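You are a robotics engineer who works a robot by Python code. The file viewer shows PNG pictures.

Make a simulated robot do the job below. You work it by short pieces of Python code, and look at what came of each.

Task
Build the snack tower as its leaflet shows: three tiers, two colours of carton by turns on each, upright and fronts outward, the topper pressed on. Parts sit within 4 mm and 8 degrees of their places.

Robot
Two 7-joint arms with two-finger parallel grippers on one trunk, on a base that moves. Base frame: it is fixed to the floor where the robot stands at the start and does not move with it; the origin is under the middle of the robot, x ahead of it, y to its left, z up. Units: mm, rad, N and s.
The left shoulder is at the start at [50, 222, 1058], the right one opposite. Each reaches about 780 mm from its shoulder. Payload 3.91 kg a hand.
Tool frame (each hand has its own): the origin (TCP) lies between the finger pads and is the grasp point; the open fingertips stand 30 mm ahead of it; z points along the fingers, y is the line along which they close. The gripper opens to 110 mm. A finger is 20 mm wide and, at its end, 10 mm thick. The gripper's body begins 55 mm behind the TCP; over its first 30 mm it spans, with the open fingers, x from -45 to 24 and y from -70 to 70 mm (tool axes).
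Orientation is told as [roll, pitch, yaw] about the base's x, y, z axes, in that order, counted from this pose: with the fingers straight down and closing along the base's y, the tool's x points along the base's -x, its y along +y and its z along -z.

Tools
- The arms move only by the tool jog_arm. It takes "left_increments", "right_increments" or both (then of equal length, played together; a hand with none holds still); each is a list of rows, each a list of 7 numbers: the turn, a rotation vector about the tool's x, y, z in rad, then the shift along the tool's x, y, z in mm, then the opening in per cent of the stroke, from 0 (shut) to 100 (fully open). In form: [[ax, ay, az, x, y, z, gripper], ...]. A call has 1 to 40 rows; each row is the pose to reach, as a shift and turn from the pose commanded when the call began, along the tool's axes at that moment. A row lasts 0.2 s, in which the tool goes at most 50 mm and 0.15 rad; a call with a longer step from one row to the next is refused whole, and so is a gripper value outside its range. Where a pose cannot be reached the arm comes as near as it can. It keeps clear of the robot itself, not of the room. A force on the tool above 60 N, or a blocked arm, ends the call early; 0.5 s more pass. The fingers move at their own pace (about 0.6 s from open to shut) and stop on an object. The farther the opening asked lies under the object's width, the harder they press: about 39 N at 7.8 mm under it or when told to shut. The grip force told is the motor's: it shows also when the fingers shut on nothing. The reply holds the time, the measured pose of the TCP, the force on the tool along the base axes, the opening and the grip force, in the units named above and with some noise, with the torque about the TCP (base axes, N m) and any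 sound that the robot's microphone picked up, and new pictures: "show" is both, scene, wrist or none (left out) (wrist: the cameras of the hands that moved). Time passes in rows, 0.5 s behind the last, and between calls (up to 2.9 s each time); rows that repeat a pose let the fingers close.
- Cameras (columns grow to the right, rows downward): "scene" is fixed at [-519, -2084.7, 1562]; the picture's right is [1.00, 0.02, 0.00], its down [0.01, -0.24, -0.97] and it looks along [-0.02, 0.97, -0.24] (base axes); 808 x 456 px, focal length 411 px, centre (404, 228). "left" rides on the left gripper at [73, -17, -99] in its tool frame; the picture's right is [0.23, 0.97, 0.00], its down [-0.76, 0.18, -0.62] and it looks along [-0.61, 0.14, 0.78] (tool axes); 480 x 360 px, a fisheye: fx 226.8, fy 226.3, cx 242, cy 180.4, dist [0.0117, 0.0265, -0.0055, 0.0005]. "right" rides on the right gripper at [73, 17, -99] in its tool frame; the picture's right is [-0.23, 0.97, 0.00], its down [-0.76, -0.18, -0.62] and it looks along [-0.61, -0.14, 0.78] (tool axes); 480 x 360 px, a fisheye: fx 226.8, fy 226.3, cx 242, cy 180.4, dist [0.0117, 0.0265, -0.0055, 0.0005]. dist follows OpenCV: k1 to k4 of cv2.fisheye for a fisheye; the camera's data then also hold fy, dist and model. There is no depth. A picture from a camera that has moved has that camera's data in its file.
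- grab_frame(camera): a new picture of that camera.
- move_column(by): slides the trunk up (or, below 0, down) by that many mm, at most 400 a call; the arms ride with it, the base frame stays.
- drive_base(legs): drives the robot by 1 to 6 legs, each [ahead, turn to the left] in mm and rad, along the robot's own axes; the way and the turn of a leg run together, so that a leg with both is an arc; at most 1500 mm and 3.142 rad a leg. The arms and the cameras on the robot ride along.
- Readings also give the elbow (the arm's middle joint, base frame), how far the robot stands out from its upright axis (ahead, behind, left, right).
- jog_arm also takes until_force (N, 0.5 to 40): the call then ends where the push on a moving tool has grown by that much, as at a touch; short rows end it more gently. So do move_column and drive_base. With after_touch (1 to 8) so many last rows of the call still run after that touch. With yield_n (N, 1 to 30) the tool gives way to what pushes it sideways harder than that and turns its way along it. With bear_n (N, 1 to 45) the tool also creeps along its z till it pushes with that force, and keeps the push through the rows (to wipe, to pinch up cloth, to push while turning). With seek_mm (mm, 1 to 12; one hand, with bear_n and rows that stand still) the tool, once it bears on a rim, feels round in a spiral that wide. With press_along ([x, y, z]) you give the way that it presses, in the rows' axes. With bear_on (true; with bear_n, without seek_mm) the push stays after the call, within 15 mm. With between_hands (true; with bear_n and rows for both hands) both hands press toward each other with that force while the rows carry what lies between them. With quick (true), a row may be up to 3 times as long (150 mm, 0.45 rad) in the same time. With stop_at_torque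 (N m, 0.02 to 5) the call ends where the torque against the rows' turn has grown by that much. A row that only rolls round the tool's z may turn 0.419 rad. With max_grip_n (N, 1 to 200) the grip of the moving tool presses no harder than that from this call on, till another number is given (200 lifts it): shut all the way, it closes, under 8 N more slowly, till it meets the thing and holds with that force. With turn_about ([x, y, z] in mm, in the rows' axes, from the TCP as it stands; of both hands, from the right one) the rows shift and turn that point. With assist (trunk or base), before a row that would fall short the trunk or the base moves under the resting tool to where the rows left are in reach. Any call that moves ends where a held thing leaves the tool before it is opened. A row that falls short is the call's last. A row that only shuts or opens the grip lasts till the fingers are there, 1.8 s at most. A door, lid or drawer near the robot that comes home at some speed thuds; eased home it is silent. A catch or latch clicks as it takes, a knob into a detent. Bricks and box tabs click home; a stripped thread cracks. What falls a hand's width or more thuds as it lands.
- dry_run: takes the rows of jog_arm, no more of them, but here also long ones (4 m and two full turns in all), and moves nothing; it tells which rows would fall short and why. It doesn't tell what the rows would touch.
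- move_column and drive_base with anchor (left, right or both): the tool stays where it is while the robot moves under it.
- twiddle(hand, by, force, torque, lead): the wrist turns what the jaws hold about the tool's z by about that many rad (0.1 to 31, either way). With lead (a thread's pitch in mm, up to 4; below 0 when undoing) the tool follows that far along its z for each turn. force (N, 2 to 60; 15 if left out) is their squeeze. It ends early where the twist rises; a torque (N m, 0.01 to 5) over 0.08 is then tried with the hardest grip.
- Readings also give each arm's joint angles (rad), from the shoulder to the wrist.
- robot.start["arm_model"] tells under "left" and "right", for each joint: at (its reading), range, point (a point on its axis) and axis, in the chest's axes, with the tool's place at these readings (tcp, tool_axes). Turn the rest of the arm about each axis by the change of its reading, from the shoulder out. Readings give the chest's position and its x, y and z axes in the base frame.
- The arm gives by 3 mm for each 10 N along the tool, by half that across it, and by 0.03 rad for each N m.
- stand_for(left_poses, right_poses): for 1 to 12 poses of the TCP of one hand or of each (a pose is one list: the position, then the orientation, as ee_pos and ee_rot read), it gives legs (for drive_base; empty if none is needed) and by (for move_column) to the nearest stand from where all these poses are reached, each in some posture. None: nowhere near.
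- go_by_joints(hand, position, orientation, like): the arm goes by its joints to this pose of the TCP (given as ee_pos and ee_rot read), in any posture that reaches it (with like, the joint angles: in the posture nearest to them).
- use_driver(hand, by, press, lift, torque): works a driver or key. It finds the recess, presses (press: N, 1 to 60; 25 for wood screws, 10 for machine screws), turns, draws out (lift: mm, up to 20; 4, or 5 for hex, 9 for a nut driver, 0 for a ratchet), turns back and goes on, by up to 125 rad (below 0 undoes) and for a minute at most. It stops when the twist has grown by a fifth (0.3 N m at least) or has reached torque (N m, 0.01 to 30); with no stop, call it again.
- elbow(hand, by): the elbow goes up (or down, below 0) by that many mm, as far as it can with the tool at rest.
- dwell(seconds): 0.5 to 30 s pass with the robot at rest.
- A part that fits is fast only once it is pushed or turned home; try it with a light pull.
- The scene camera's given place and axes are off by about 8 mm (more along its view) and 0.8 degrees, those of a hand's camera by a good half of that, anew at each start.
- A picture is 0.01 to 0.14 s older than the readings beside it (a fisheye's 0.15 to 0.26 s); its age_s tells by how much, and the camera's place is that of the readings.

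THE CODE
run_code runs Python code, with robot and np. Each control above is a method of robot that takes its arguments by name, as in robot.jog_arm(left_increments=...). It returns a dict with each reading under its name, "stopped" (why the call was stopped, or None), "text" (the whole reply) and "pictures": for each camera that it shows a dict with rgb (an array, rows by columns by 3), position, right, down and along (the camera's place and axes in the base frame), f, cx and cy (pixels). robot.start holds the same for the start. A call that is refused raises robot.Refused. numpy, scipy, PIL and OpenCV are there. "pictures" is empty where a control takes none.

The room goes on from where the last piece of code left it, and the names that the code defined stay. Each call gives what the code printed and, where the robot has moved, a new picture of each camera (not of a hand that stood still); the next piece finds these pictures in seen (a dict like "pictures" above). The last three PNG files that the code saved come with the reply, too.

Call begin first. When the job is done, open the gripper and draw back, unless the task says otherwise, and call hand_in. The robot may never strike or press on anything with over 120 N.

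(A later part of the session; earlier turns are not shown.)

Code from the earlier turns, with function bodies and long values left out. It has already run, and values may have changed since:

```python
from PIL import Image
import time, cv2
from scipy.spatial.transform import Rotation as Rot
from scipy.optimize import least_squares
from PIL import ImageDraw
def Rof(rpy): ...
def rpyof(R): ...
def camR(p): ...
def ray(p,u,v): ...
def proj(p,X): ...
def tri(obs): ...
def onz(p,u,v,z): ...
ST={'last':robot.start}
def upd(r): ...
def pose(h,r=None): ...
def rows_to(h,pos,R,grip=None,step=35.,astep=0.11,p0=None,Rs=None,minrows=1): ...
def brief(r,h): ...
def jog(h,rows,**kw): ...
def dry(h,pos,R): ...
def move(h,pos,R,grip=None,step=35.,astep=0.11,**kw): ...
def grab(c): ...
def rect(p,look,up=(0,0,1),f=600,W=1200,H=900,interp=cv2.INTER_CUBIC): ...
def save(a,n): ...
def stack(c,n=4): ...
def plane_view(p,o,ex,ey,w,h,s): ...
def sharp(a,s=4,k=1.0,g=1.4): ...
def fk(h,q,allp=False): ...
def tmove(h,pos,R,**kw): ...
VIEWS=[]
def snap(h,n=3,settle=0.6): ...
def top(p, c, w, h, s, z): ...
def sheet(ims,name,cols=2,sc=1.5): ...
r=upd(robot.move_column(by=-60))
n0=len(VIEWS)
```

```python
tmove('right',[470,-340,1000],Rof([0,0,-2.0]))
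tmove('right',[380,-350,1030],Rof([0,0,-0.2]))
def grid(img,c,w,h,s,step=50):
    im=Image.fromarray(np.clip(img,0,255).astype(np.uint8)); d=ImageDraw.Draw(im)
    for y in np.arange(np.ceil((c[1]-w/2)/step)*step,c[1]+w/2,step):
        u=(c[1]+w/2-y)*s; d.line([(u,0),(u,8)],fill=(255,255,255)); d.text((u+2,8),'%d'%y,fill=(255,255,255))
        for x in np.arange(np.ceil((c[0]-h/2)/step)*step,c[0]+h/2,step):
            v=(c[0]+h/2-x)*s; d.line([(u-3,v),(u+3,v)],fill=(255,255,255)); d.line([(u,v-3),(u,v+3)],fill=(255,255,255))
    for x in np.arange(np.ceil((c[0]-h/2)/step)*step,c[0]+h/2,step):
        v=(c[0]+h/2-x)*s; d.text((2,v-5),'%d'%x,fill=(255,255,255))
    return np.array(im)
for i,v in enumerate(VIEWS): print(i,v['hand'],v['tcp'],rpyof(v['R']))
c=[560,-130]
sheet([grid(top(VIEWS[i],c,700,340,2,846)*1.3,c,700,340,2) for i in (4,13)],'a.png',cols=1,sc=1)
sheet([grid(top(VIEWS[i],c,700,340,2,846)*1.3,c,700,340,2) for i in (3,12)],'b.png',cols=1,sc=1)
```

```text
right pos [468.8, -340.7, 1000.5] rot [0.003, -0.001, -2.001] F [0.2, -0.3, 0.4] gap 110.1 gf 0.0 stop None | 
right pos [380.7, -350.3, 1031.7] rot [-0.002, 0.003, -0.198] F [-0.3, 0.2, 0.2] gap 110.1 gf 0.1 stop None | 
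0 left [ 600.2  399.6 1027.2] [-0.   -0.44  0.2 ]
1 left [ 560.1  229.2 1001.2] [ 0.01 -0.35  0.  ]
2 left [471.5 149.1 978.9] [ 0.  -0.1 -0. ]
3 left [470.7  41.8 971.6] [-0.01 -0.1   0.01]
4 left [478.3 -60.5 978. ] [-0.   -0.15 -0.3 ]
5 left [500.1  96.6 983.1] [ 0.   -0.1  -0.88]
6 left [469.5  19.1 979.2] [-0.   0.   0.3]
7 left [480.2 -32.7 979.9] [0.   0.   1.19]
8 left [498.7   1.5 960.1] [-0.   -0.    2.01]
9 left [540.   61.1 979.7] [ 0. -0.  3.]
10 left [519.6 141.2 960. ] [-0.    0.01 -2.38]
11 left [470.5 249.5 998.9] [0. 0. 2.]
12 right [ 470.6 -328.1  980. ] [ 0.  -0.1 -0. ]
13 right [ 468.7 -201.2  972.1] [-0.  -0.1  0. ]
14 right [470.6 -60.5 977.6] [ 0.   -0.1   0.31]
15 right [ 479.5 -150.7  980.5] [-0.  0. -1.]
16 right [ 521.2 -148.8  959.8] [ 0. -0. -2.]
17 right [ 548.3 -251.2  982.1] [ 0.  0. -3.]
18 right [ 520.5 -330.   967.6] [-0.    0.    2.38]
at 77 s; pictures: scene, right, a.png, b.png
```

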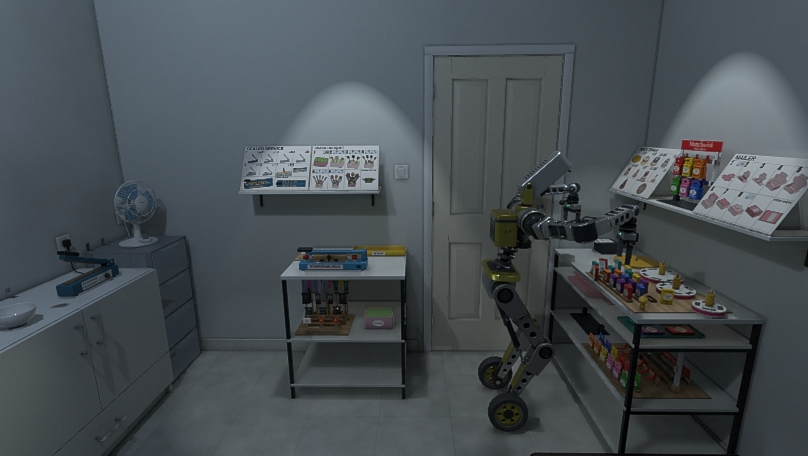

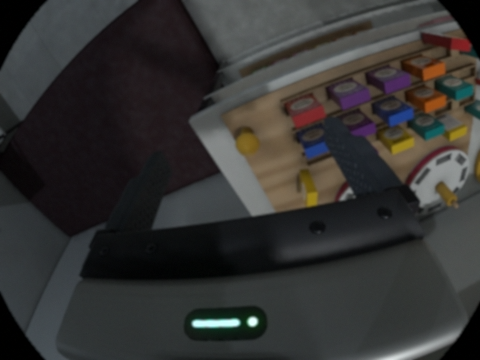

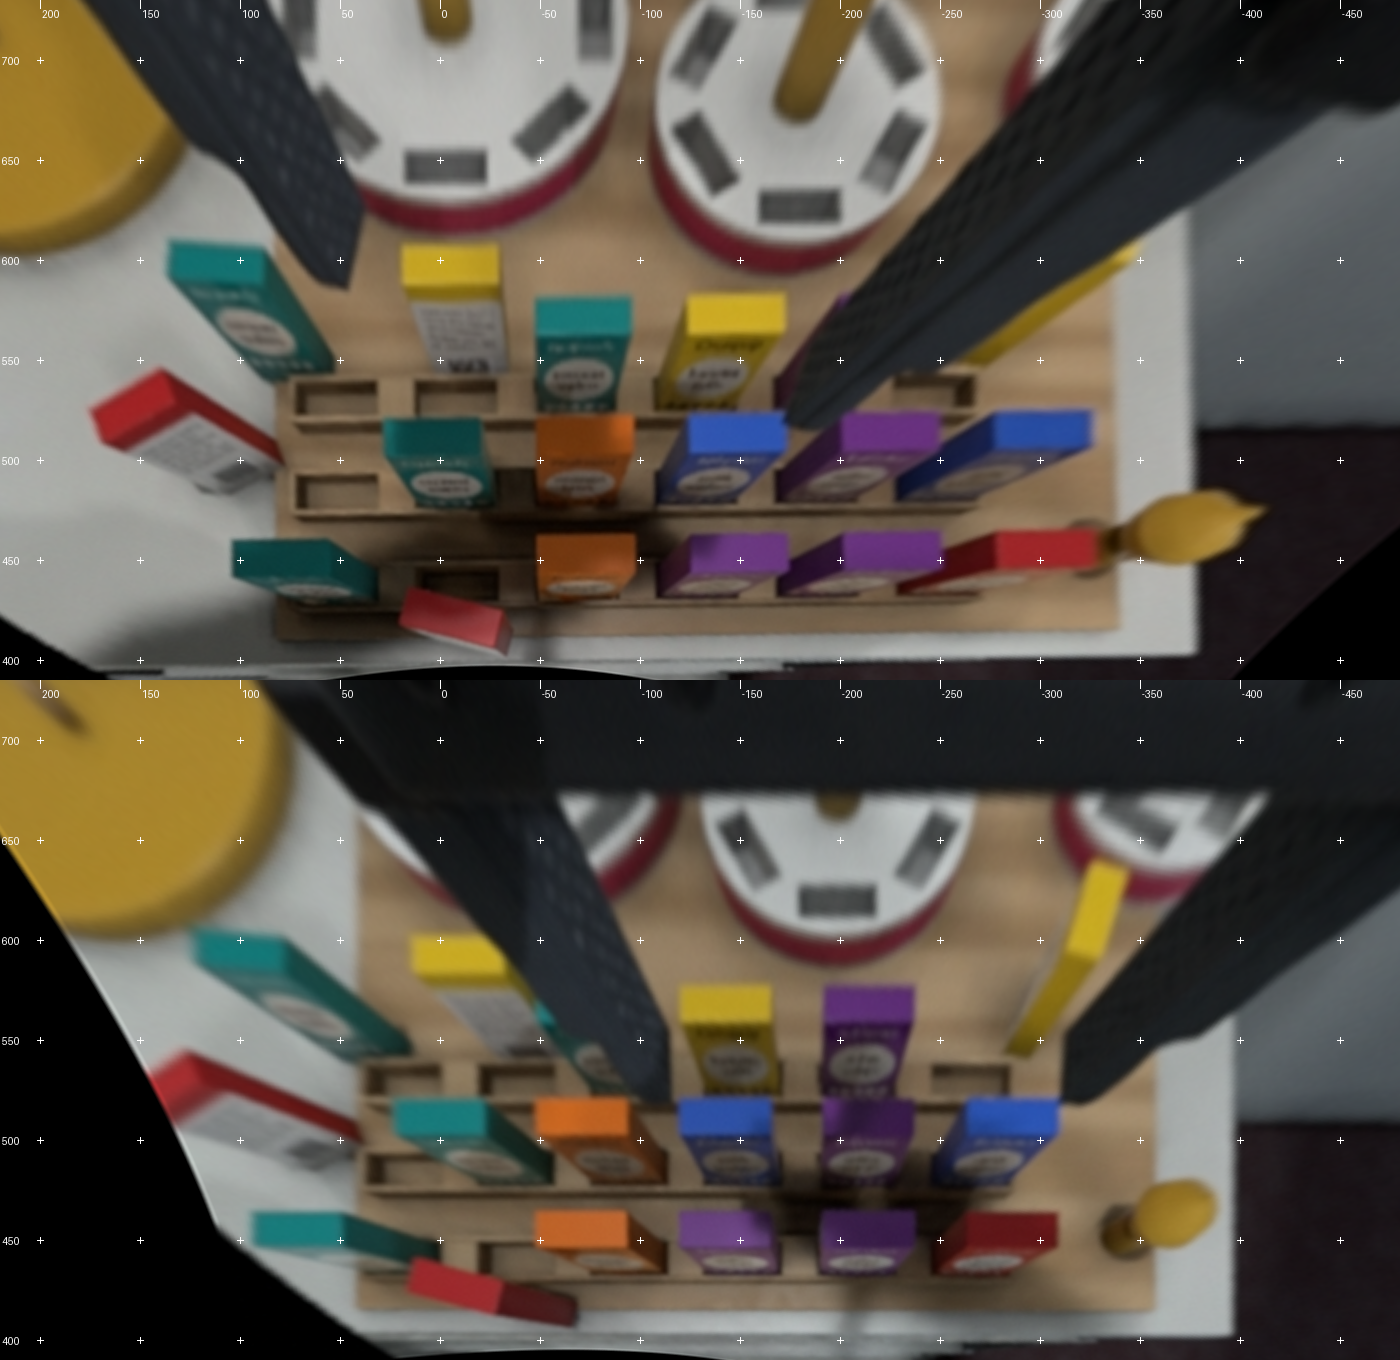

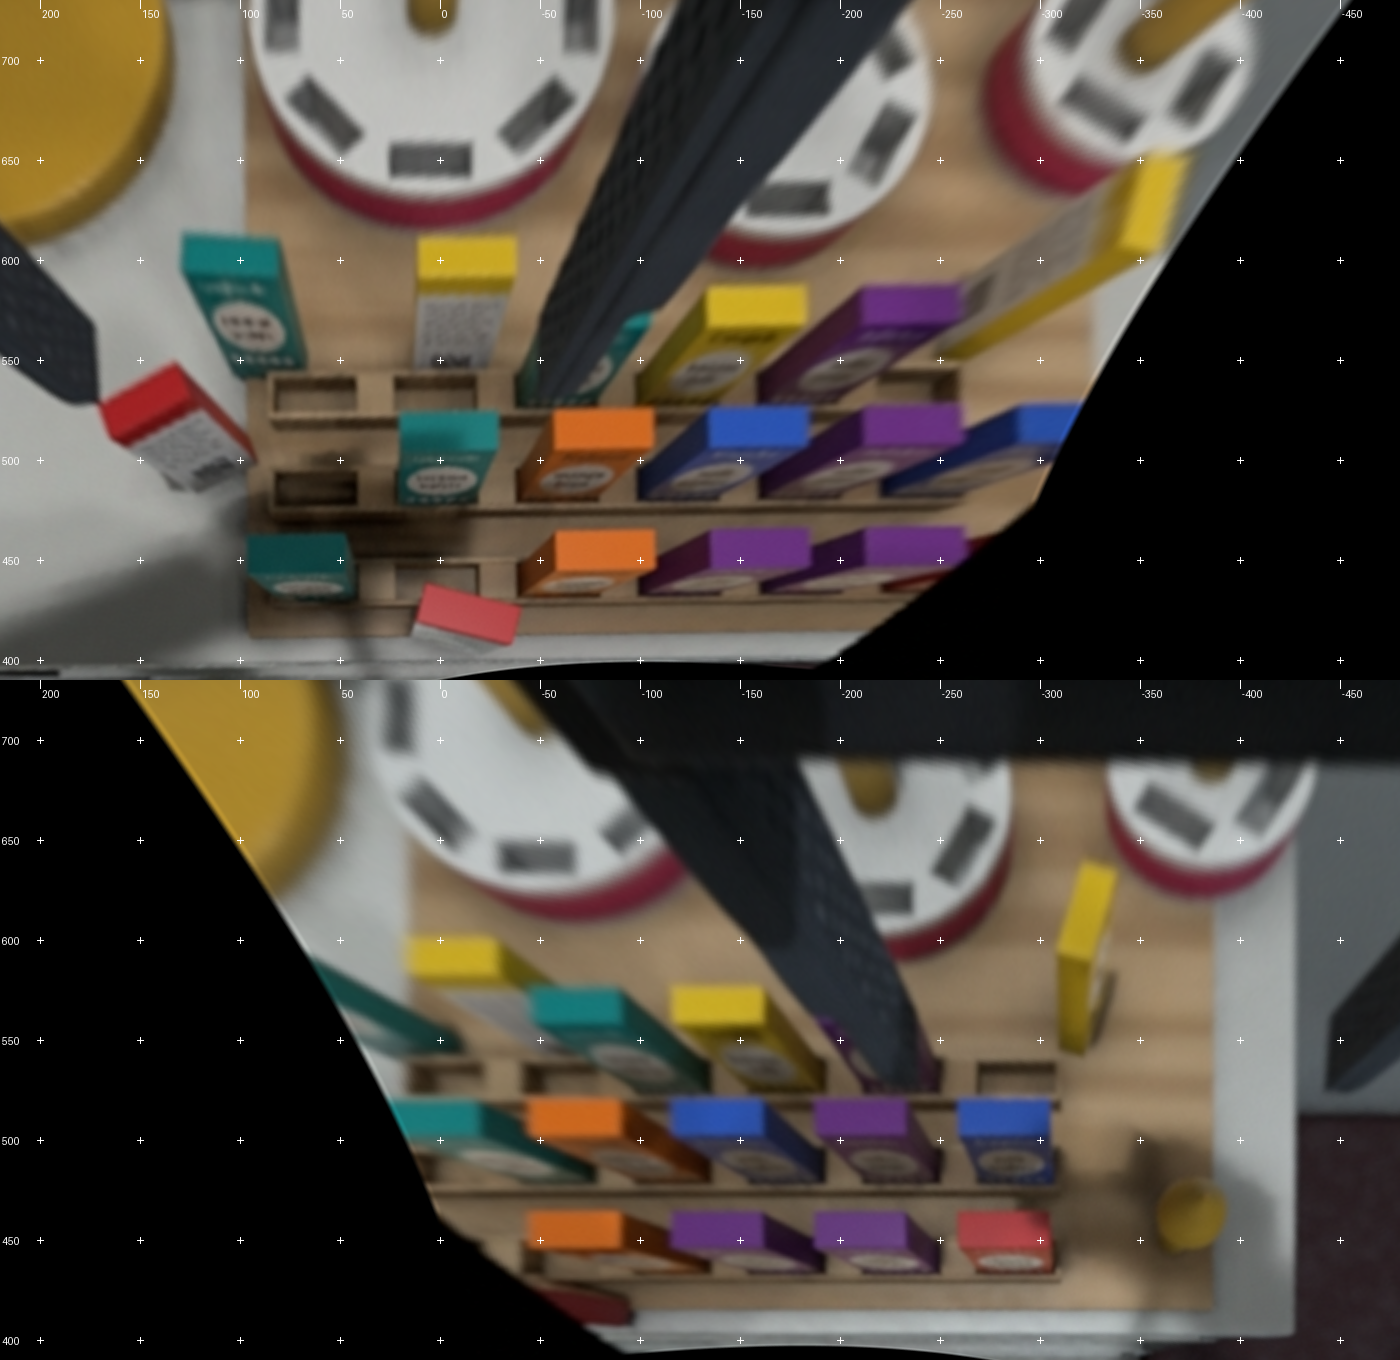

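```python
OB=[]
def addplan(i,d,off=0):
    for k,(u,v) in d.items():
        OB.append((i,k,proj(VIEWS[i],[730-(v-off)/2,220-u/2,846])))
addplan(4,dict(T1=(282,558),O1=(586,553),P1=(740,552),P2=(892,550),R1=(1048,549),T2=(432,437),O2=(585,435),B1=(737,433),P3=(890,432),B2=(1043,430),T3=(584,316),Y1=(737,314),Y2=(450,265),T4=(217,261),R3=(141,409),R2=(454,616)))
addplan(13,dict(T1=(297,1230),O1=(581,1229),P1=(725,1229),P2=(868,1229),R1=(1011,1230),T2=(440,1117),O2=(582,1117),B1=(725,1116),P3=(868,1117),B2=(1012,1116),Y1=(725,1004),P4=(869,1004),Y2=(458,955),T4=(240,952),Y3=(1098,910),R2=(455,1286)),680)
addplan(3,dict(T1=(298,554),O1=(606,550),P1=(760,548),P2=(915,546),T2=(449,431),O2=(604,428),B1=(758,426),P3=(912,424),Y1=(757,306),P4=(911,305),Y2=(467,257),T4=(230,255),R3=(147,403),R2=(469,614)))
addplan(12,dict(O1=(575,1229),P1=(717,1229),P2=(860,1229),R1=(1003,1230),O2=(575,1118),B1=(717,1118),P3=(860,1117),B2=(1003,1118),T3=(576,1005),Y1=(717,1005),Y2=(453,956),Y3=(1087,910)),680)
def addt(i,d,o,s):
    for k,uv in d.items(): OB.append((i,k,(np.array(uv)-o+.5)/s-.5))
addt(7,dict(O1=(1119,80),O2=(1031,95),T3=(945,112),R2=(1178,157),T4=(990,302),T1=(1139,258)),(720,0),1.5)
addt(8,dict(Y2=(262,600),O2=(446,600),O1=(510,660),T2=(364,689),R2=(470,757),T1=(367,807)),(0,540),1.5)
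addt(9,dict(T4=(1035,619),Y2=(1207,642),T2=(1171,745),T1=(1070,799),R2=(1160,829),O2=(1253,754),T3=(1274,691)),(720,540),1.5)
addt(15,dict(O1=(302,478),O2=(374,504),Y2=(484,483),T3=(430,532)),(0,450),1.25)
addt(16,dict(O2=(823,520),O1=(777,565),B1=(884,588),R2=(707,541),Y1=(947,546),P1=(835,622)),(600,450),1.25)
addt(17,dict(B2=(1541,613),R1=(1541,662),P3=(1465,621),B1=(1397,628),Y1=(1379,575),P4=(1456,564),Y3=(1590,501)),(1200,450),1.25)
# nominal hand-eye
HE0={}
for h in('left','right'):
    vs=[v for v in VIEWS if v['hand']==h]
    ts=np.array([v['R'].T@(v['position']-v['tcp']) for v in vs]); Rs=Rot.from_matrix([v['R'].T@camR(v) for v in vs])
    HE0[h]=(ts.mean(0),Rs.mean().as_matrix()); print(h,ts.mean(0),ts.std(0),(Rs*Rs.mean().inv()).as_rotvec().std(0)*1000)
CAL={'left':np.zeros(6),'right':np.zeros(6)}
def cal(v,c=None):
    c=CAL[v['hand']] if c is None else c
    Rc=camR(v); U,_,Vt=np.linalg.svd(Rc); Rc=U@Vt
    Rt=Rc@HE0[v['hand']][1].T
    q=dict(v); q['position']=v['position']+Rt@c[:3]
    Rn=Rc@Rot.from_rotvec(c[3:6]/1000).as_matrix()
    q['right'],q['down'],q['along']=Rn.T
    if len(c)>6:
        q['f']=v['f']*(1+c[6]/1000); q['fy']=v['fy']*(1+c[6]/1000); q['cx']=v['cx']+c[7]; q['cy']=v['cy']+c[8]
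    return q
names=sorted({k for _,k,_ in OB})
x0=np.r_[np.zeros(12),846,np.concatenate([onz(VIEWS[[o for o in OB if o[1]==k][0][0]],*[o for o in OB if o[1]==k][0][2],846)[:2] for k in names])]
def res(x):
    cs={i:cal(VIEWS[i],x[:6] if VIEWS[i]['hand']=='left' else x[6:12]) for i in {o[0] for o in OB}}
    return np.concatenate([proj(cs[i],[*x[13+2*names.index(k):15+2*names.index(k)],x[12]])-uv for i,k,uv in OB]+[x[:12]/np.array([10,10,10,20,20,20]*2)])
s=least_squares(res,x0,loss='soft_l1',f_scale=0.7)
print(s.x[:13]); rr=res(s.x)[:-12].reshape(-1,2); print('rms',np.sqrt((rr**2).mean()))
for j,k in enumerate(names): print(k,s.x[13+2*j:15+2*j])
for i in sorted({o[0] for o in OB}): print(i,rr[[o[0]==i for o in OB]].mean(0),rr[[o[0]==i for o in OB]].std(0))
CAL['left']=s.x[:6];CAL['right']=s.x[6:12]; ZT=s.x[12]; C0={k:s.x[13+2*j:15+2*j] for j,k in enumerate(names)}
```

```text
left [ 73.33 -16.71 -99.04] [0.82 0.94 0.74] [1.14 1.72 1.02]
right [ 73.66  17.57 -99.41] [1.09 0.66 0.83] [0.65 0.92 0.99]
[ -1.42  -4.46   6.81 -12.99   5.44   9.15  -0.35  -1.62  -6.9   -1.44   7.44  -5.   859.2 ]
rms 1.0437348862002889
B1 [ 507.1  -143.64]
B2 [ 508.35 -282.53]
O1 [452.29 -74.84]
O2 [506.49 -74.03]
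P1 [ 452.72 -143.94]
P2 [ 453.23 -213.44]
P3 [ 507.75 -213.05]
P4 [ 562.51 -213.27]
R1 [ 453.35 -282.89]
R2 [423.58 -13.5 ]
R3 [521.05 133.81]
T1 [450.93  64.93]
T2 [506.35  -3.96]
T3 [560.94 -73.72]
T4 [586.88  94.93]
Y1 [ 562.68 -143.67]
Y2 [584.46 -12.66]
Y3 [ 608.18 -323.05]
3 [-0.14 -0.92] [0.31 0.57]
4 [0.08 0.5 ] [0.46 0.57]
7 [0.06 2.77] [2.18 1.95]
8 [-0.78 -0.8 ] [0.61 0.97]
9 [ 0.63 -0.08] [0.64 0.63]
12 [-0.16  0.3 ] [0.3  0.33]
13 [ 0.21 -0.52] [0.31 0.31]
15 [-0.3   0.29] [1.35 0.54]
16 [-0.21  1.1 ] [0.83 1.32]
17 [-0.14  0.31] [0.8 0.8]
at 77 s; pictures: none, as the robot has not moved
```

```python
from scipy.ndimage import map_coordinates, gaussian_filter1d
def mkmask(polys):
    m=np.ones((360,480),np.uint8)
    for pl in polys: cv2.fillPoly(m,[np.array(pl,np.int32)],0)
    yy,xx=np.mgrid[:360,:480]; m[np.hypot(xx-242,yy-180)>250]=0
    m[:2]=0; m[:,:2]=0; m[:,-2:]=0
    return cv2.erode(m,np.ones((7,7),np.uint8))
BODY={'left':[(30,250),(50,205),(75,215),(120,228),(240,250),(330,258),(412,254),(480,360),(0,360)],'right':[(78,275),(92,230),(240,214),(380,190),(408,183),(425,235),(480,360),(40,360)]}
FING={'left':[[(143,121),(157,122),(158,152),(118,230),(50,212),(72,198),(112,146),(126,142)],[(332,159),(343,161),(360,188),(368,190),(402,256),(350,260),(321,180)]],
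      'right':[[(152,152),(163,151),(172,172),(152,232),(100,232),(130,180),(138,176)],[(325,117),(338,118),(354,134),(364,135),(400,186),(355,198),(324,140)]]}
MASK={h:mkmask([BODY[h]]+FING[h]) for h in BODY}
def rectpts(x,y,a,w,t,z,nw=7,nt=3,m=2.5):
    # a = heading of the long axis' normal (thickness direction); returns points, tangents, outward normals
    n=np.array([np.cos(a),np.sin(a),0]); e=np.array([-np.sin(a),np.cos(a),0]); c=np.array([x,y,z]); Ps=[];Ts=[];Ns=[]
    for sg in(1,-1):
        for s_ in np.linspace(-w/2+m+1,w/2-m-1,nw): Ps.append(c+sg*n*t/2+e*s_);Ts.append(e);Ns.append(sg*n)
        for s_ in np.linspace(-t/2+m+1,t/2-m-1,nt): Ps.append(c+sg*e*w/2+n*s_);Ts.append(n);Ns.append(sg*e)
    return np.array(Ps),np.array(Ts),np.array(Ns)
def edges(q,Ps,Ts,Ns,rng=3.0,mask=None,pol=0,minG=2.5):
    uv=proj(q,Ps); tv=proj(q,Ps+Ts*0.5)-uv; tv/=np.linalg.norm(tv,axis=1)[:,None]; nv=np.c_[tv[:,1],-tv[:,0]]
    nv*=np.sign(np.sum((proj(q,Ps+Ns*0.5)-uv)*nv,1))[:,None]
    ss=np.arange(-rng-1.5,rng+1.51,0.25)
    prof=0
    for dt in(-0.8,0,0.8):
        S_=uv[:,None]+nv[:,None]*ss[None,:,None]+tv[:,None]*dt
        prof=prof+np.stack([map_coordinates(q['rgb'][...,k].astype(np.float32),[S_[...,1],S_[...,0]],order=1,mode='nearest') for k in range(3)],-1)/3
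    g=gaussian_filter1d(prof,2.5,axis=1,order=1)*4
    G=np.linalg.norm(g,axis=2) if pol==0 else np.maximum(pol*g.sum(2)/1.732,0)
    W=G*np.exp(-0.5*(ss/(rng*1.2))**2); W[:,np.abs(ss)>rng]=0
    j=W.argmax(1); ar=np.arange(len(j))
    for _ in range(3):
        j=np.clip(j+(G[ar,np.clip(j+1,0,len(ss)-1)]>G[ar,j])-1*(G[ar,np.clip(j-1,0,len(ss)-1)]>G[ar,j]),1,len(ss)-2)
    a_,b_,c_=G[ar,j-1],G[ar,j],G[ar,j+1]
    off=ss[j]+0.25*0.5*(a_-c_)/np.minimum(a_-2*b_+c_,-1e-6)
    ok=(b_>=a_)&(b_>=c_)&(np.abs(off)<rng)&(b_>minG)
    E=uv+nv*off[:,None]
    inb=(E[:,0]>2)&(E[:,0]<477)&(E[:,1]>2)&(E[:,1]<357); ok&=inb
    if mask is not None:
        ok&=mask[np.clip(E[:,1],0,359).astype(int),np.clip(E[:,0],0,479).astype(int)]>0
    ok&=((Ps-q['position'])@q['along'])>20
    return ok,E,nv,b_
A0={k:0. for k in names}; A0.update(R2=-0.33,R3=-0.58+1.16,T4=-0.08,Y3=1.57-0.3)
A0['R3']=0.55; A0['R2']=-0.33
def overlay(q,segs,sc=3,box=None,g=1.4):
    im=cv2.resize(np.clip(q['rgb']*g,0,255).astype(np.uint8),None,fx=sc,fy=sc,interpolation=cv2.INTER_CUBIC)
    for sg in segs:
        sg=np.asarray(sg,float); pts=np.vstack([np.linspace(sg[i],sg[i+1],6) for i in range(len(sg)-1)]) if len(sg)<20 else sg
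        uv=(proj(q,pts)+.5)*sc-.5
        cv2.polylines(im,[np.round(uv*16).astype(np.int32)],False,(0,255,0),1,cv2.LINE_AA,4)
    if box is not None: im=im[box[1]*sc:box[3]*sc,box[0]*sc:box[2]*sc]
    return im
def rectloop(x,y,a,w,t,z):
    n=np.array([np.cos(a),np.sin(a),0]); e=np.array([-np.sin(a),np.cos(a),0]); c=np.array([x,y,z])
    return np.array([c+n*t/2*i+e*w/2*j for i,j in[(1,1),(1,-1),(-1,-1),(-1,1),(1,1)]])
sheet([overlay(cal(VIEWS[i]),[rectloop(*C0[k],A0[k],45,18,ZT) for k in names],sc=2,box=(0,0,480,260)) for i in(4,7,9,13,15,18)],'a.png',sc=1)
for v in VIEWS: print(v['hand'],v['R'].T@(v['position']-v['tcp'])-HE0[v['hand']][0], v['position']-v['tcp']-v['R']@HE0[v['hand']][0],Rot.from_matrix(v['R'].T@camR(v)@HE0[v['hand']][1].T).as_rotvec()*1000)
```

```text
left [ 1.04 -1.15 -0.1 ] [-0.74 -1.32 -0.35] [-0.53 -1.25 -0.61]
left [-1.54 -0.5   1.4 ] [ 1.93 -0.49 -0.79] [0.14 0.18 1.28]
left [ 0.93 -0.43  0.22] [-0.9  -0.42 -0.31] [ 1.49  1.13 -0.16]
left [-0.46  0.1  -1.77] [0.28 0.11 1.81] [ 1.74 -1.06 -0.63]
left [-0.15 -1.26 -0.5 ] [-0.3  -1.22  0.52] [-0.79  0.34 -1.49]
left [ 0.48 -0.92 -0.51] [-1.04 -0.18  0.46] [-1.21 -0.18 -0.02]
left [ 1.49  1.07 -0.14] [-1.74  0.57  0.14] [-0.47  2.27  1.39]
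left [-0.5   1.99  0.66] [-1.67  1.2  -0.66] [ 0.82 -3.14  1.53]
left [-0.44 -0.09 -0.02] [-0.11  0.44  0.02] [-1.9   1.71 -0.69]
left [ 0.07  0.9  -0.01] [-0.06 -0.9   0.02] [1.31 1.28 0.04]
left [-0.14 -0.35  0.69] [-0.34  0.16 -0.69] [-1.2  -3.    0.87]
left [-0.77  0.63  0.09] [-0.89  0.44 -0.09] [ 0.59  1.73 -1.5 ]
right [ 1.02 -0.02 -1.53] [-1.17 -0.02  1.42] [ 0.44  1.13 -1.32]
right [-0.04  0.12  1.29] [ 0.16  0.11 -1.28] [ 0.4  -1.56 -1.15]
right [-0.96  1.52  0.32] [ 0.49  1.75 -0.22] [0.64 1.15 0.45]
right [ 1.58 -0.18  0.16] [-1.01  1.23 -0.16] [-0.56  0.25 -0.44]
right [-0.02 -0.62 -0.66] [-0.57  0.24  0.66] [ 0.54 -0.93  1.62]
right [ 0.36 -0.43  0.51] [ 0.3   0.48 -0.51] [-0.2  -0.03  0.92]
right [-1.94 -0.38 -0.09] [-1.15  1.61  0.08] [-1.24 -0.01 -0.07]
at 77 s; pictures: a.png
```

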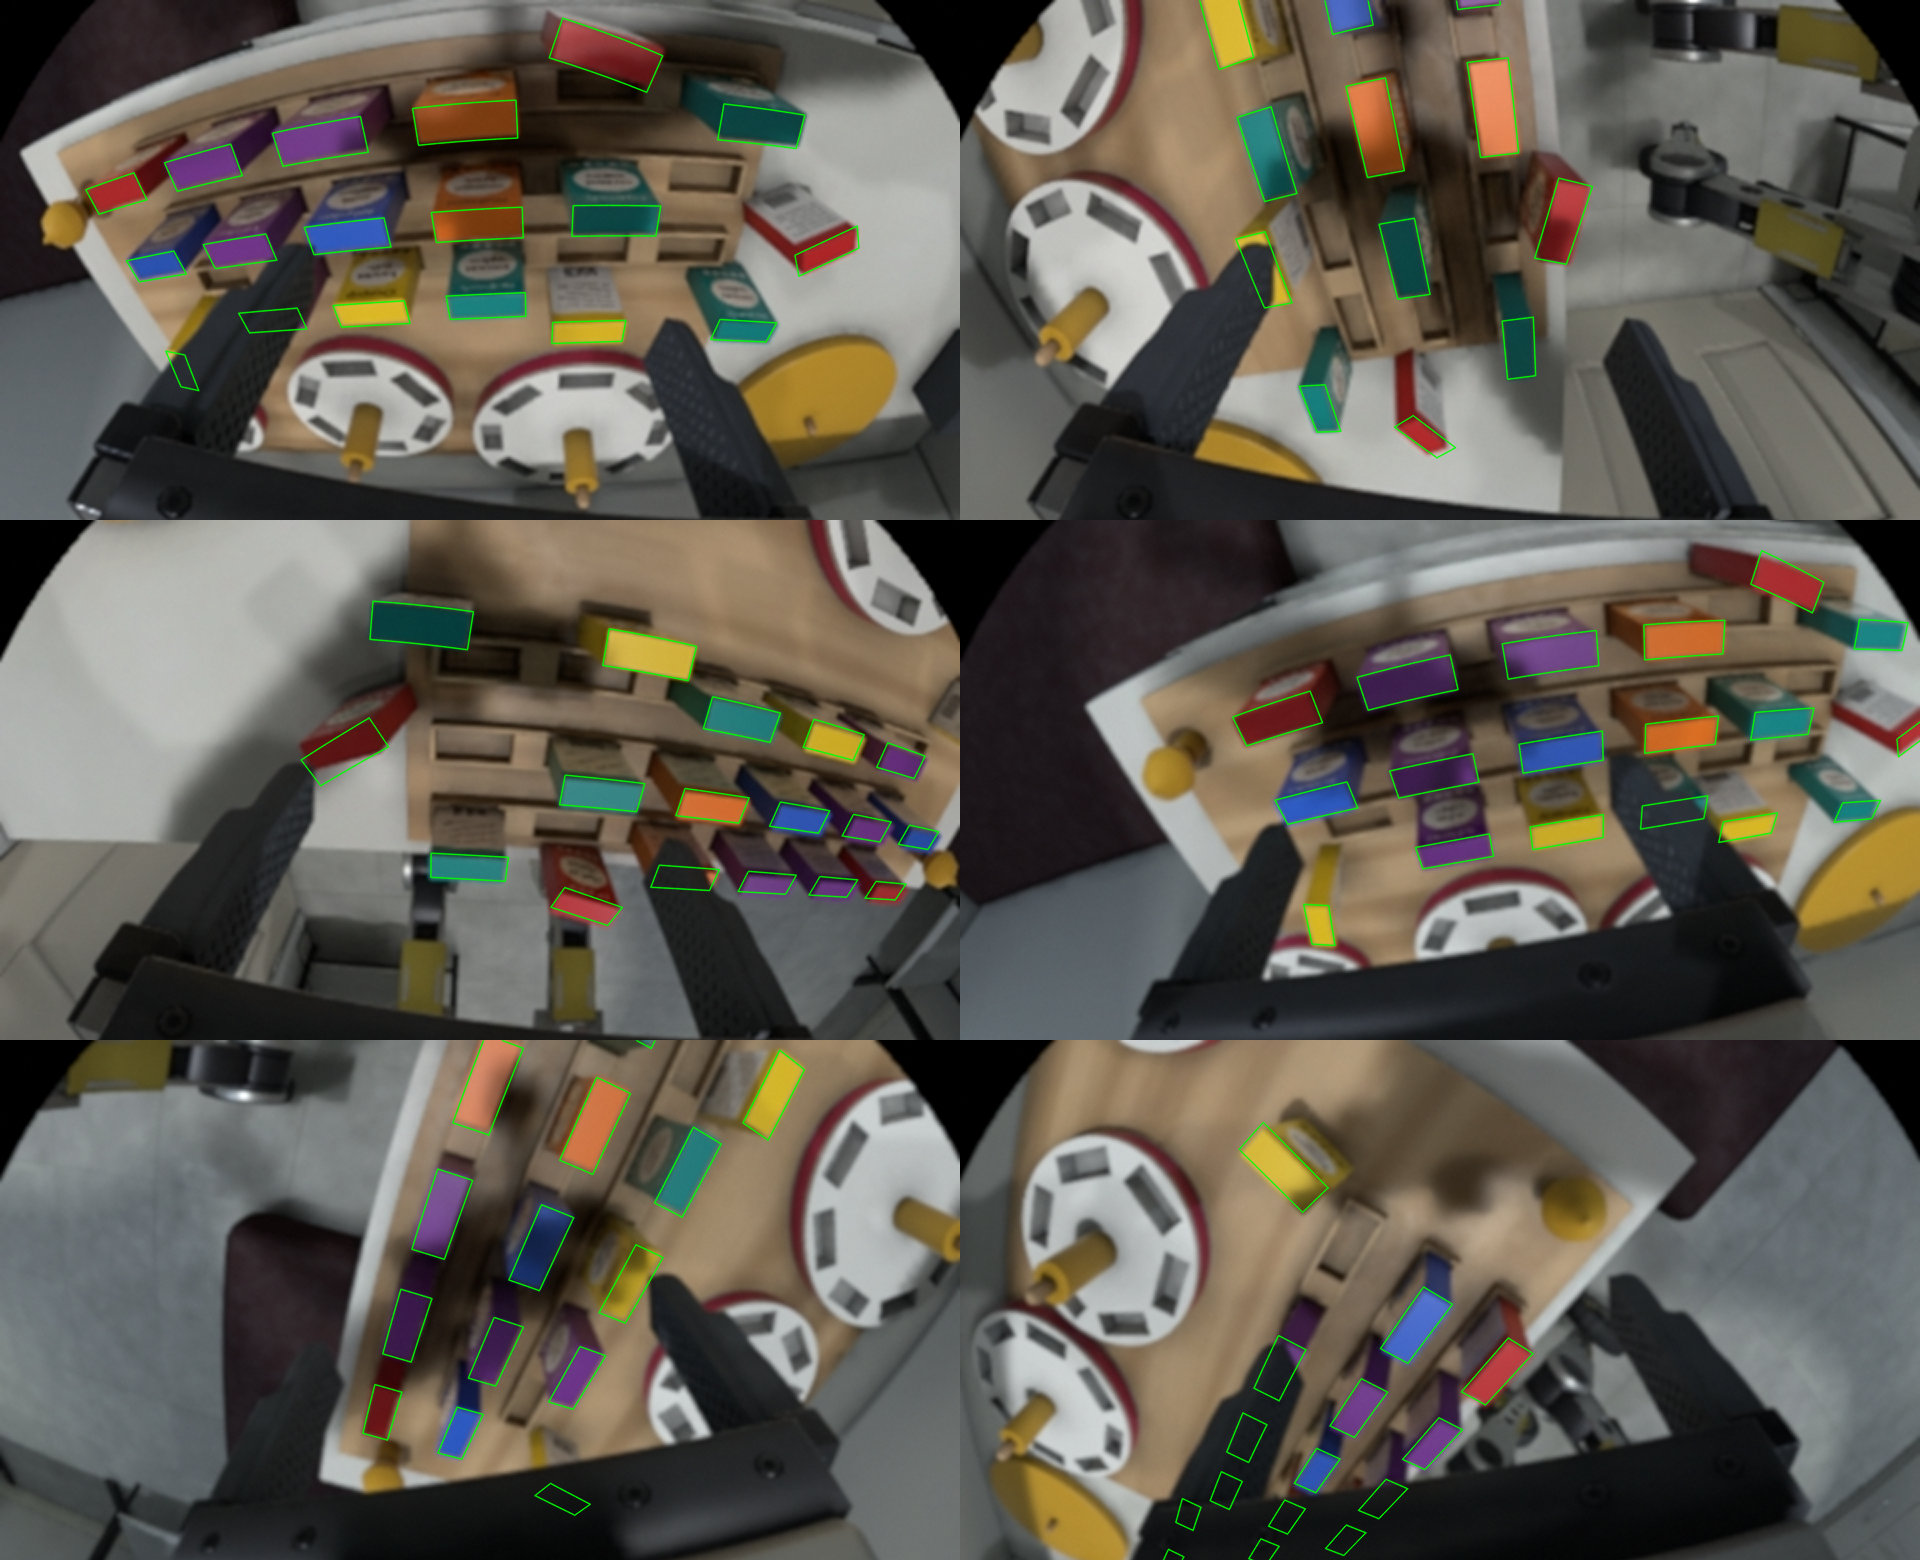

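```python
def calv(v,c=None,src='tcp'):
    if src=='pic': return cal(v,c)
    q=dict(v); t0,Rh=HE0[v['hand']]
    q['position']=v['tcp']+v['R']@t0; q['right'],q['down'],q['along']=(v['R']@Rh).T
    return cal(q,c)
def runBA(src,iters=(3.0,2.0,1.5),intr=False,vids=None):
    vids=vids or list(range(len(VIEWS)))
    nc=9 if intr else 6
    x=np.r_[np.r_[CAL['left'],0,0,0][:nc],np.r_[CAL['right'],0,0,0][:nc],45,18,np.concatenate([[*C0[k],ZT,A0[k]] for k in names])]
    o=2*nc+2
    def allpts(x):
        out=[rectpts(x[o+4*j],x[o+4*j+1],x[o+4*j+3],x[o-2],x[o-1],x[o+4*j+2]) for j in range(len(names))]
        return [np.vstack([a[i] for a in out]) for i in range(3)]
    cam=lambda x,i: calv(VIEWS[i],x[:nc] if VIEWS[i]['hand']=='left' else x[nc:2*nc],src)
    for rng in iters:
        Ps,Ts,Ns=allpts(x); M={i:edges(cam(x,i),Ps,Ts,Ns,rng,MASK[VIEWS[i]['hand']]) for i in vids}
        def res(x,split=False):
            Ps=allpts(x)[0]; out=[]
            for i in vids:
                ok,E,nv,g=M[i]; out.append(np.sum((proj(cam(x,i),Ps[ok])-E[ok])*nv[ok],1)*(1 if split else np.minimum(g[ok]/12,1)))
            return out if split else np.concatenate(out)
        s=least_squares(res,x,loss='cauchy',f_scale=0.3,x_scale='jac',max_nfev=12); x=s.x
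    print(src,'cost',s.cost,len(s.fun),'med',np.median(np.abs(s.fun)))
    print(x[:nc],x[nc:2*nc],x[o-2:o]); print([round(float(np.median(np.abs(r_))),2) if len(r_) else None for r_ in res(x,True)])
    return x,o
t=time.time()
xa,o=runBA('tcp'); xb,o=runBA('pic'); print(time.time()-t)
for j,k in enumerate(names): print(k,xa[o+4*j:o+4*j+4],xb[o+4*j:o+4*j+4])
```

```text
tcp cost 220.17017850819687 3293 med 0.5573928244411943
[ -1.42  -4.46   6.81 -12.99   5.44   9.15] [-0.35 -1.62 -6.9  -1.44  7.44 -5.  ] [45. 18.]
[None, 1.08, 0.54, 0.67, 0.78, 0.49, 0.7, 0.76, 0.72, 0.77, 0.42, None, 0.48, 0.59, 0.34, 0.5, 0.56, 0.8, 0.34]
pic cost 154.23120789492975 3596 med 0.2906318744907721
[ -2.42  -2.28   3.23 -10.15  -0.36   1.51] [ -0.71  -2.42 -11.89   0.73  11.26  -3.92] [44.62 17.67]
[None, 0.24, 0.28, 0.74, 0.38, 0.28, 0.34, 0.47, 0.19, 0.27, 0.46, None, 0.3, 0.48, 0.34, 0.2, 0.25, 0.21, 0.34]
44.26825261116028
B1 [ 507.1  -143.64  859.2     0.  ] [ 506.88 -143.03  864.5    -0.  ]
B2 [ 508.35 -282.53  859.2     0.  ] [ 507.61 -282.27  864.03   -0.  ]
O1 [452.29 -74.84 859.2    0.  ] [451.79 -73.7  864.61   0.  ]
O2 [506.49 -74.03 859.2    0.  ] [506.36 -73.1  864.25   0.01]
P1 [ 452.72 -143.94  859.2     0.  ] [ 451.87 -143.62  864.22    0.01]
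P2 [ 453.23 -213.44  859.2     0.  ] [ 452.53 -212.95  864.51    0.02]
P3 [ 507.75 -213.05  859.2     0.  ] [ 506.96 -212.7   864.55    0.  ]
P4 [ 562.51 -213.27  859.2     0.  ] [ 562.42 -212.33  863.38    0.  ]
R1 [ 453.35 -282.89  859.2     0.  ] [ 453.03 -282.92  864.41    0.01]
R2 [423.58 -13.5  859.2   -0.33] [423.03 -12.11 864.35  -0.25]
R3 [521.05 133.81 859.2    0.55] [523.67 135.35 859.05   0.45]
T1 [450.93  64.93 859.2    0.  ] [450.44  65.86 863.98   0.01]
T2 [506.35  -3.96 859.2    0.  ] [505.93  -3.5  864.02   0.01]
T3 [560.94 -73.72 859.2    0.  ] [561.2  -72.73 863.49   0.01]
T4 [586.88  94.93 859.2   -0.08] [586.85  96.12 863.08  -0.07]
Y1 [ 562.68 -143.67  859.2     0.  ] [ 561.4  -142.58  864.29    0.01]
Y2 [584.46 -12.66 859.2    0.  ] [584.42 -11.88 864.26   0.01]
Y3 [ 608.18 -323.05  859.2     1.27] [ 607.77 -321.83  864.51    1.3 ]
at 77 s; pictures: none, as the robot has not moved
```

```python
def gn(res,x,sc=0.3,n=4,eps=None,prior=None,ret=False):
    x=np.array(x,float)
    for it in range(n):
        r=res(x); J=np.zeros((len(r),len(x)))
        for j in range(len(x)):
            d=np.zeros(len(x)); d[j]=1e-3; J[:,j]=(res(x+d)-r)/1e-3
        dx=np.zeros(len(x))
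        for k in range(12):
            e=r+J@dx; s_=max(sc,sc*4*0.6**k) if it==0 else sc
            w=1/(1+(e/s_)**2); H=J.T@(J*w[:,None])+1e-7*np.eye(len(x)); b=J.T@(w*r)
            if prior is not None: H=H+np.diag((0.3/prior[1])**2); b=b+(0.3/prior[1])**2*(x-prior[0])
            dx=-np.linalg.solve(H,b)
        x=x+dx
    return (x,np.sqrt(np.diag(np.linalg.inv(H)))*0.4) if ret else x
def runBA(src,iters=(3.0,2.0,1.5),intr=False,vids=None,x=None):
    vids=vids or list(range(len(VIEWS)))
    nc=9 if intr else 6
    if x is None: x=np.r_[np.r_[CAL['left'],0,0,0][:nc],np.r_[CAL['right'],0,0,0][:nc],45,18,np.concatenate([[*C0[k],ZT,A0[k]] for k in names])]
    o=2*nc+2
    def allpts(x):
        out=[rectpts(x[o+4*j],x[o+4*j+1],x[o+4*j+3],x[o-2],x[o-1],x[o+4*j+2]) for j in range(len(names))]
        return [np.vstack([a[i] for a in out]) for i in range(3)]
    cam=lambda x,i: calv(VIEWS[i],x[:nc] if VIEWS[i]['hand']=='left' else x[nc:2*nc],src)
    for rng in iters:
        Ps,Ts,Ns=allpts(x); M={i:edges(cam(x,i),Ps,Ts,Ns,rng,MASK[VIEWS[i]['hand']]) for i in vids}
        def res(x,split=False):
            Ps=allpts(x)[0]; out=[]
            for i in vids:
                ok,E,nv,g=M[i]; out.append(np.sum((proj(cam(x,i),Ps[ok])-E[ok])*nv[ok],1)*(1 if split else np.minimum(g[ok]/12,1)))
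            return out if split else np.concatenate(out)
        x,sd=gn(res,x,n=2,ret=True)
    print(src,len(res(x)),'med',np.median(np.abs(res(x))))
    print(x[:nc],x[nc:2*nc],x[o-2:o],'sd',sd[:nc]); print([round(float(np.median(np.abs(r_))),2) if len(r_) else None for r_ in res(x,True)])
    return x,o
xa,o=runBA('tcp'); xb,o=runBA('pic')
for j,k in enumerate(names): print(k,xa[o+4*j:o+4*j+4],xb[o+4*j:o+4*j+4])
xc,oc=runBA('tcp',intr=True)
```

```text
tcp 3588 med 0.3130447221539459
[ -0.63  -1.48  16.89 -10.2   -3.45   1.25] [-0.08 -2.67  1.65  3.57 13.08 -4.87] [44.78 17.79] sd [0.13 0.09 0.34 0.57 0.33 0.18]
[None, 0.64, 0.51, 0.3, 0.34, 0.23, 0.22, 0.4, 0.24, 0.27, 1.12, None, 0.31, 0.39, 0.31, 0.24, 0.77, 0.29, 0.28]
pic 3600 med 0.29013615001226656
[ -2.42  -2.27   3.23 -10.19  -0.39   1.49] [ -0.71  -2.42 -11.9    0.72  11.28  -3.91] [44.61 17.68] sd [0.12 0.09 0.3  0.55 0.34 0.18]
[None, 0.25, 0.28, 0.71, 0.38, 0.28, 0.34, 0.47, 0.18, 0.26, 0.45, None, 0.3, 0.48, 0.35, 0.19, 0.25, 0.21, 0.34]
B1 [ 507.46 -142.93  850.37    0.  ] [ 506.89 -143.02  864.51   -0.  ]
B2 [ 508.53 -282.97  849.17    0.  ] [ 507.61 -282.27  864.04   -0.  ]
O1 [452.1  -73.1  850.14   0.01] [451.79 -73.69 864.61   0.  ]
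O2 [506.97 -72.98 850.07   0.  ] [506.36 -73.09 864.26   0.01]
P1 [ 452.44 -143.43  849.93    0.02] [ 451.87 -143.62  864.22    0.01]
P2 [ 453.34 -213.07  849.5     0.02] [ 452.53 -212.94  864.52    0.02]
P3 [ 508.16 -212.79  849.71    0.01] [ 506.96 -212.7   864.56    0.  ]
P4 [ 563.22 -212.63  849.41    0.01] [ 562.42 -212.32  863.39    0.  ]
R1 [ 453.65 -283.3   849.77    0.01] [ 453.03 -282.93  864.42    0.01]
R2 [423.5  -11.78 849.81  -0.25] [423.03 -12.11 864.37  -0.25]
R3 [524.39 135.41 844.81   0.5 ] [523.58 135.82 858.79   0.45]
T1 [450.83  65.81 849.08   0.01] [450.44  65.86 863.99   0.01]
T2 [506.43  -3.43 849.55   0.01] [505.93  -3.5  864.03   0.01]
T3 [561.74 -72.69 849.75   0.01] [561.2  -72.73 863.51   0.01]
T4 [587.6   95.58 849.52  -0.08] [586.84  96.12 863.09  -0.07]
Y1 [ 562.09 -142.41  850.17    0.01] [ 561.4  -142.58  864.3     0.01]
Y2 [585.25 -11.84 850.29   0.  ] [584.41 -11.88 864.27   0.01]
Y3 [ 609.25 -322.94  848.78    1.3 ] [ 607.77 -321.83  864.53    1.3 ]
tcp 3619 med 0.3190444532069008
[ -1.69  -1.78  16.32 -16.46  -8.12   1.09  -2.49  -1.38   1.85] [-1.75 -2.76  2.44  4.17 16.28 -4.21 -5.97  0.96  0.28] [44.76 17.78] sd [0.21 0.17 0.36 1.05 2.18 0.23 0.88 0.61 0.25]
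[None, 0.22, 0.39, 0.34, 0.4, 0.21, 0.19, 0.45, 0.31, 0.23, 0.99, None, 0.34, 0.41, 0.32, 0.21, 0.7, 0.3, 0.24]
at 77 s; pictures: none, as the robot has not moved
```

```python
r=upd(robot.dwell(seconds=0.5)); tp,tR=pose('left')
for i in range(6):
    g=robot.grab_frame(camera='left'); p=g['pictures']['left']; print(p['position'],p['along'],p['age_s'], [k for k in g.keys()][:6])
print(tp+tR@HE0['left'][0])
print(g['text'])
for v in VIEWS:
    h=v['hand']; p_,R_=fk(h,v['q'])
    Rp=camR(v)@HE0[h][1].T; tpic=v['position']-Rp@HE0[h][0]
    print(h[0],'tcp-fk',v['tcp']-p_,Rot.from_matrix(v['R']@R_.T).as_rotvec()*1000,'| pic-fk',tpic-p_,Rot.from_matrix(Rp@R_.T).as_rotvec()*1000)
```

```text
[ 332.8  298.3 1129.6] [ 0.57  0.26 -0.78] 0.174 ['stopped', 'text', 'taken', 'pictures']
[ 332.8  298.3 1129.6] [ 0.57  0.26 -0.78] 0.174 ['stopped', 'text', 'taken', 'pictures']
[ 332.8  298.3 1129.6] [ 0.57  0.26 -0.78] 0.174 ['stopped', 'text', 'taken', 'pictures']
[ 332.8  298.3 1129.6] [ 0.57  0.26 -0.78] 0.174 ['stopped', 'text', 'taken', 'pictures']
[ 332.8  298.3 1129.6] [ 0.57  0.26 -0.78] 0.174 ['stopped', 'text', 'taken', 'pictures']
[ 332.8  298.3 1129.6] [ 0.57  0.26 -0.78] 0.174 ['stopped', 'text', 'taken', 'pictures']
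[ 332.27  298.9  1128.87]
taken
l tcp-fk [  -0.2     0.88 1177.08] [-0.12  1.7   0.91] | pic-fk [  -0.9    -0.33 1176.86] [0.33 0.51 1.68]
l tcp-fk [  -1.5    -0.01 1177.19] [0.38 0.71 1.68] | pic-fk [   0.44   -0.61 1176.39] [0.68 0.9  0.43]
l tcp-fk [   1.03   -0.56 1120.23] [ 1.72 -1.76  2.26] | pic-fk [   0.02   -1.12 1119.81] [ 0.23 -0.63  2.27]
l tcp-fk [   0.11   -0.13 1117.01] [2.35 0.82 1.01] | pic-fk [   0.48   -0.14 1118.87] [ 0.56 -0.25  1.47]
l tcp-fk [  -0.37    0.72 1116.59] [0.5  0.31 0.06] | pic-fk [  -0.66   -0.3  1117.08] [1.14 0.47 1.65]
l tcp-fk [  -0.22    0.02 1119.05] [ 0.97  0.98 -0.57] | pic-fk [  -1.15   -0.1  1119.54] [ 1.6  -0.06 -0.43]
l tcp-fk [   0.36   -0.28 1118.11] [0.27 0.11 1.89] | pic-fk [  -1.55    0.18 1118.09] [0.04 2.41 0.5 ]
l tcp-fk [   0.37   -2.08 1116.4 ] [-1.44  2.72 -0.23] | pic-fk [  -0.99   -0.64 1115.96] [ 1.17  0.79 -1.77]
l tcp-fk [  -0.84   -1.06 1116.88] [ 0.69  1.72 -1.41] | pic-fk [  -1.09   -0.88 1116.81] [-1.66  2.71 -0.72]
l tcp-fk [  -0.76    0.14 1118.39] [-1.2   0.07  0.87] | pic-fk [  -0.68   -0.64 1118.29] [-0.09 -1.39  0.83]
l tcp-fk [   0.89    1.03 1118.25] [ 2.71 -3.47  0.63] | pic-fk [   0.37    0.93 1117.8 ] [-0.23 -2.12 -0.24]
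l tcp-fk [   0.49    0.6  1115.09] [ 1.36  1.17 -0.61] | pic-fk [  -0.37    0.84 1114.87] [ 0.03 -0.07  0.9 ]
r tcp-fk [   0.38    1.46 1118.88] [-0.32 -0.66  1.47] | pic-fk [  -0.87    1.5  1120.21] [-0.89  0.47  2.74]
r tcp-fk [  -0.2     0.31 1120.49] [ 0.21  0.76 -0.6 ] | pic-fk [   0.12    0.47 1119.34] [-0.3  -0.8   0.51]
r tcp-fk [  -0.4     0.04 1117.34] [1.49 0.73 1.53] | pic-fk [   0.01    1.66 1117.04] [0.59 1.65 1.02]
r tcp-fk [  -0.19    0.33 1118.06] [-1.39  2.72  1.2 ] | pic-fk [  -1.13    1.64 1117.87] [-0.87  2.38  1.64]
r tcp-fk [   0.1     1.17 1115.18] [-0.46 -0.15  3.2 ] | pic-fk [  -0.66    1.42 1115.93] [-1.09  0.72  1.59]
r tcp-fk [  -0.52    0.64 1119.43] [0.65 2.92 2.44] | pic-fk [  -0.22    1.16 1118.91] [0.46 2.92 1.52]
r tcp-fk [  -0.04   -0.13 1116.83] [ 1.   -0.35 -0.31] | pic-fk [  -1.28    1.39 1116.89] [ 0.1   0.51 -0.24]
at 77 s; pictures: scene
```

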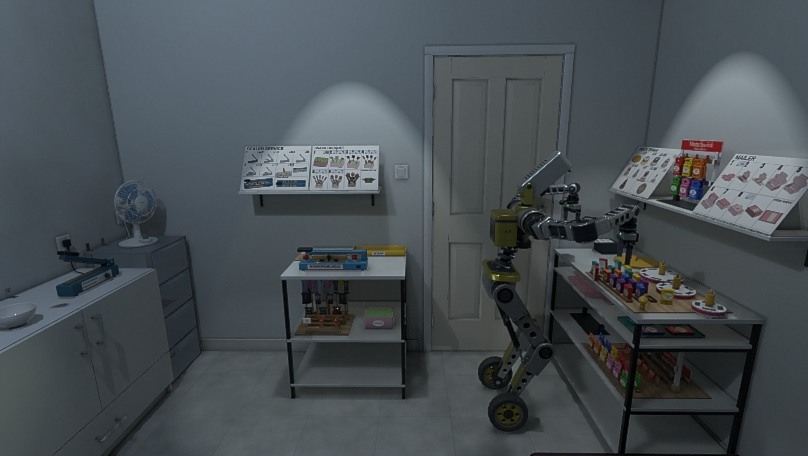

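```python
def setcam(v,pos,Rc):
    q=dict(v); q['position']=pos; q['right'],q['down'],q['along']=Rc.T; return q
def pert(q,d):
    return setcam(q,q['position']+d[:3],Rot.from_rotvec(d[3:6]/1000).as_matrix()@camR(q))
vids=[i for i in range(len(VIEWS)) if i not in(0,11,1)]
x=np.r_[xb,np.zeros(6*len(vids))]; o=14; o2=len(xb)
def allpts(x):
    out=[rectpts(x[o+4*j],x[o+4*j+1],x[o+4*j+3],x[o-2],x[o-1],x[o+4*j+2]) for j in range(len(names))]
    return [np.vstack([a[i] for a in out]) for i in range(3)]
cam=lambda x,n: pert(calv(VIEWS[vids[n]],x[:6] if VIEWS[vids[n]]['hand']=='left' else x[6:12],'pic'),x[o2+6*n:o2+6*n+6])
sig=np.r_[[4,4,4,10,10,10]*2,np.ones(o2-12)*1000,[1,1,1,2,2,2]*len(vids)]; mu=np.r_[np.zeros(12),xb[12:],np.zeros(6*len(vids))]
for rng in(2,1.5,1.2):
    Ps,Ts,Ns=allpts(x); M=[edges(cam(x,n),Ps,Ts,Ns,rng,MASK[VIEWS[i]['hand']]) for n,i in enumerate(vids)]
    def res(x,split=False):
        Ps=allpts(x)[0]; out=[]
        for n in range(len(vids)):
            ok,E,nv,g=M[n]; out.append(np.sum((proj(cam(x,n),Ps[ok])-E[ok])*nv[ok],1)*(1 if split else np.minimum(g[ok]/12,1)))
        return out if split else np.concatenate(out)
    x=gn(res,x,n=2,prior=(mu,sig),sc=0.2)
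print(np.median(np.abs(res(x))),x[:14]); print([round(float(np.median(np.abs(r_))),2) for r_ in res(x,True)])
for n,i in enumerate(vids):
    v=VIEWS[i]; q=cam(x,n); c=x[:6] if v['hand']=='left' else x[6:12]; qt=calv(v,c,'tcp'); qp=calv(v,c,'pic')
    print(i,'true-pic',q['position']-qp['position'],Rot.from_matrix(camR(q)@camR(qp).T).as_rotvec()*1000,'true-tcp',q['position']-qt['position'],Rot.from_matrix(camR(q)@camR(qt).T).as_rotvec()*1000)
for j,k in enumerate(names): print(k,x[o+4*j:o+4*j+4])
xf=x.copy()
```

```text
0.1697768293243413 [-2.59 -1.93  5.86 -7.88 -1.28  3.76 -0.45 -2.08 -8.36  0.17  9.82 -3.24 44.61 17.7 ]
[0.17, 0.17, 0.19, 0.14, 0.14, 0.18, 0.18, 0.15, 0.19, 0.18, 0.21, 0.19, 0.19, 0.2, 0.18, 0.15]
2 true-pic [-0.4   0.63  1.33] [ 0.52  0.19 -0.54] true-tcp [-1.3   0.2   1.02] [-0.97  1.32 -0.53]
3 true-pic [-0.67  0.14 -1.04] [-0.21  1.68 -1.39] true-tcp [-0.38  0.25  0.77] [-2.    0.61 -0.93]
4 true-pic [0.19 0.48 0.17] [ 0.32 -0.45 -1.06] true-tcp [-0.1  -0.73  0.69] [ 0.96 -0.29  0.54]
5 true-pic [ 0.27 -0.48 -0.89] [0.19 0.04 0.61] true-tcp [-0.76 -0.65 -0.44] [ 0.81 -1.    0.75]
6 true-pic [ 0.71 -0.3   0.27] [-0.75 -0.28 -0.14] true-tcp [-1.05  0.26  0.4 ] [-0.97  2.02 -1.53]
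7 true-pic [0.35 0.49 0.39] [-0.01  1.49  1.81] true-tcp [-1.3   1.71 -0.26] [ 2.59 -0.43  0.27]
8 true-pic [ 0.31 -0.06 -0.63] [ 2.09 -0.96  0.12] true-tcp [ 0.2   0.37 -0.62] [-0.26  0.03  0.81]
9 true-pic [ 0.9   0.4  -0.03] [ 0.42  0.13 -0.03] true-tcp [ 0.85 -0.49 -0.02] [ 1.53 -1.33 -0.07]
10 true-pic [-0.31 -0.43  0.02] [-1.42 -0.16  0.56] true-tcp [-0.65 -0.29 -0.67] [-4.35  1.2  -0.31]
12 true-pic [ 0.1   0.5  -0.27] [ 0.76 -0.06 -1.21] true-tcp [-1.06  0.48  1.15] [0.19 1.07 0.06]
13 true-pic [-0.42  0.49  0.05] [1.05 0.87 0.79] true-tcp [-0.27  0.61 -1.22] [ 0.55 -0.69  1.9 ]
14 true-pic [-0.58 -0.84  1.13] [-0.41 -0.63  0.08] true-tcp [-0.08  0.92  0.91] [-1.31  0.29 -0.43]
15 true-pic [ 0.11 -0.23 -0.19] [-1.   -0.84  0.52] true-tcp [-0.9   1.   -0.35] [-0.48 -1.18  0.97]
16 true-pic [-0.48 -0.58 -0.2 ] [ 1.23 -0.39  0.14] true-tcp [-1.05 -0.33  0.46] [ 0.6   0.48 -1.48]
17 true-pic [-0.61 -0.01 -0.29] [ 0.33 -0.19 -0.32] true-tcp [-0.31  0.47 -0.81] [ 0.13 -0.19 -1.24]
18 true-pic [ 0.52 -0.22  0.19] [ 0.9  -0.03  0.47] true-tcp [-0.62  1.4   0.27] [0.01 0.83 0.53]
B1 [ 507.05 -142.84  860.99    0.01]
B2 [ 507.63 -282.11  860.81    0.  ]
O1 [451.72 -73.45 861.07   0.01]
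O2 [506.48 -73.23 861.01   0.01]
P1 [ 452.09 -143.24  861.05    0.01]
P2 [ 452.59 -212.71  861.      0.01]
P3 [ 507.24 -212.35  861.2     0.  ]
P4 [ 562.4  -212.34  860.39    0.01]
R1 [ 452.92 -282.52  860.85    0.01]
R2 [423.19 -11.93 860.96  -0.25]
R3 [524.72 135.54 855.86   0.48]
T1 [450.72  65.87 860.59   0.01]
T2 [506.01  -3.47 860.68   0.01]
T3 [561.28 -72.84 860.33   0.01]
T4 [587.2   95.73 860.26  -0.08]
Y1 [ 561.49 -142.51  860.98    0.01]
Y2 [584.83 -12.01 860.9    0.01]
Y3 [ 607.48 -321.62  860.74    1.29]
at 77 s; pictures: none, as the robot has not moved
```

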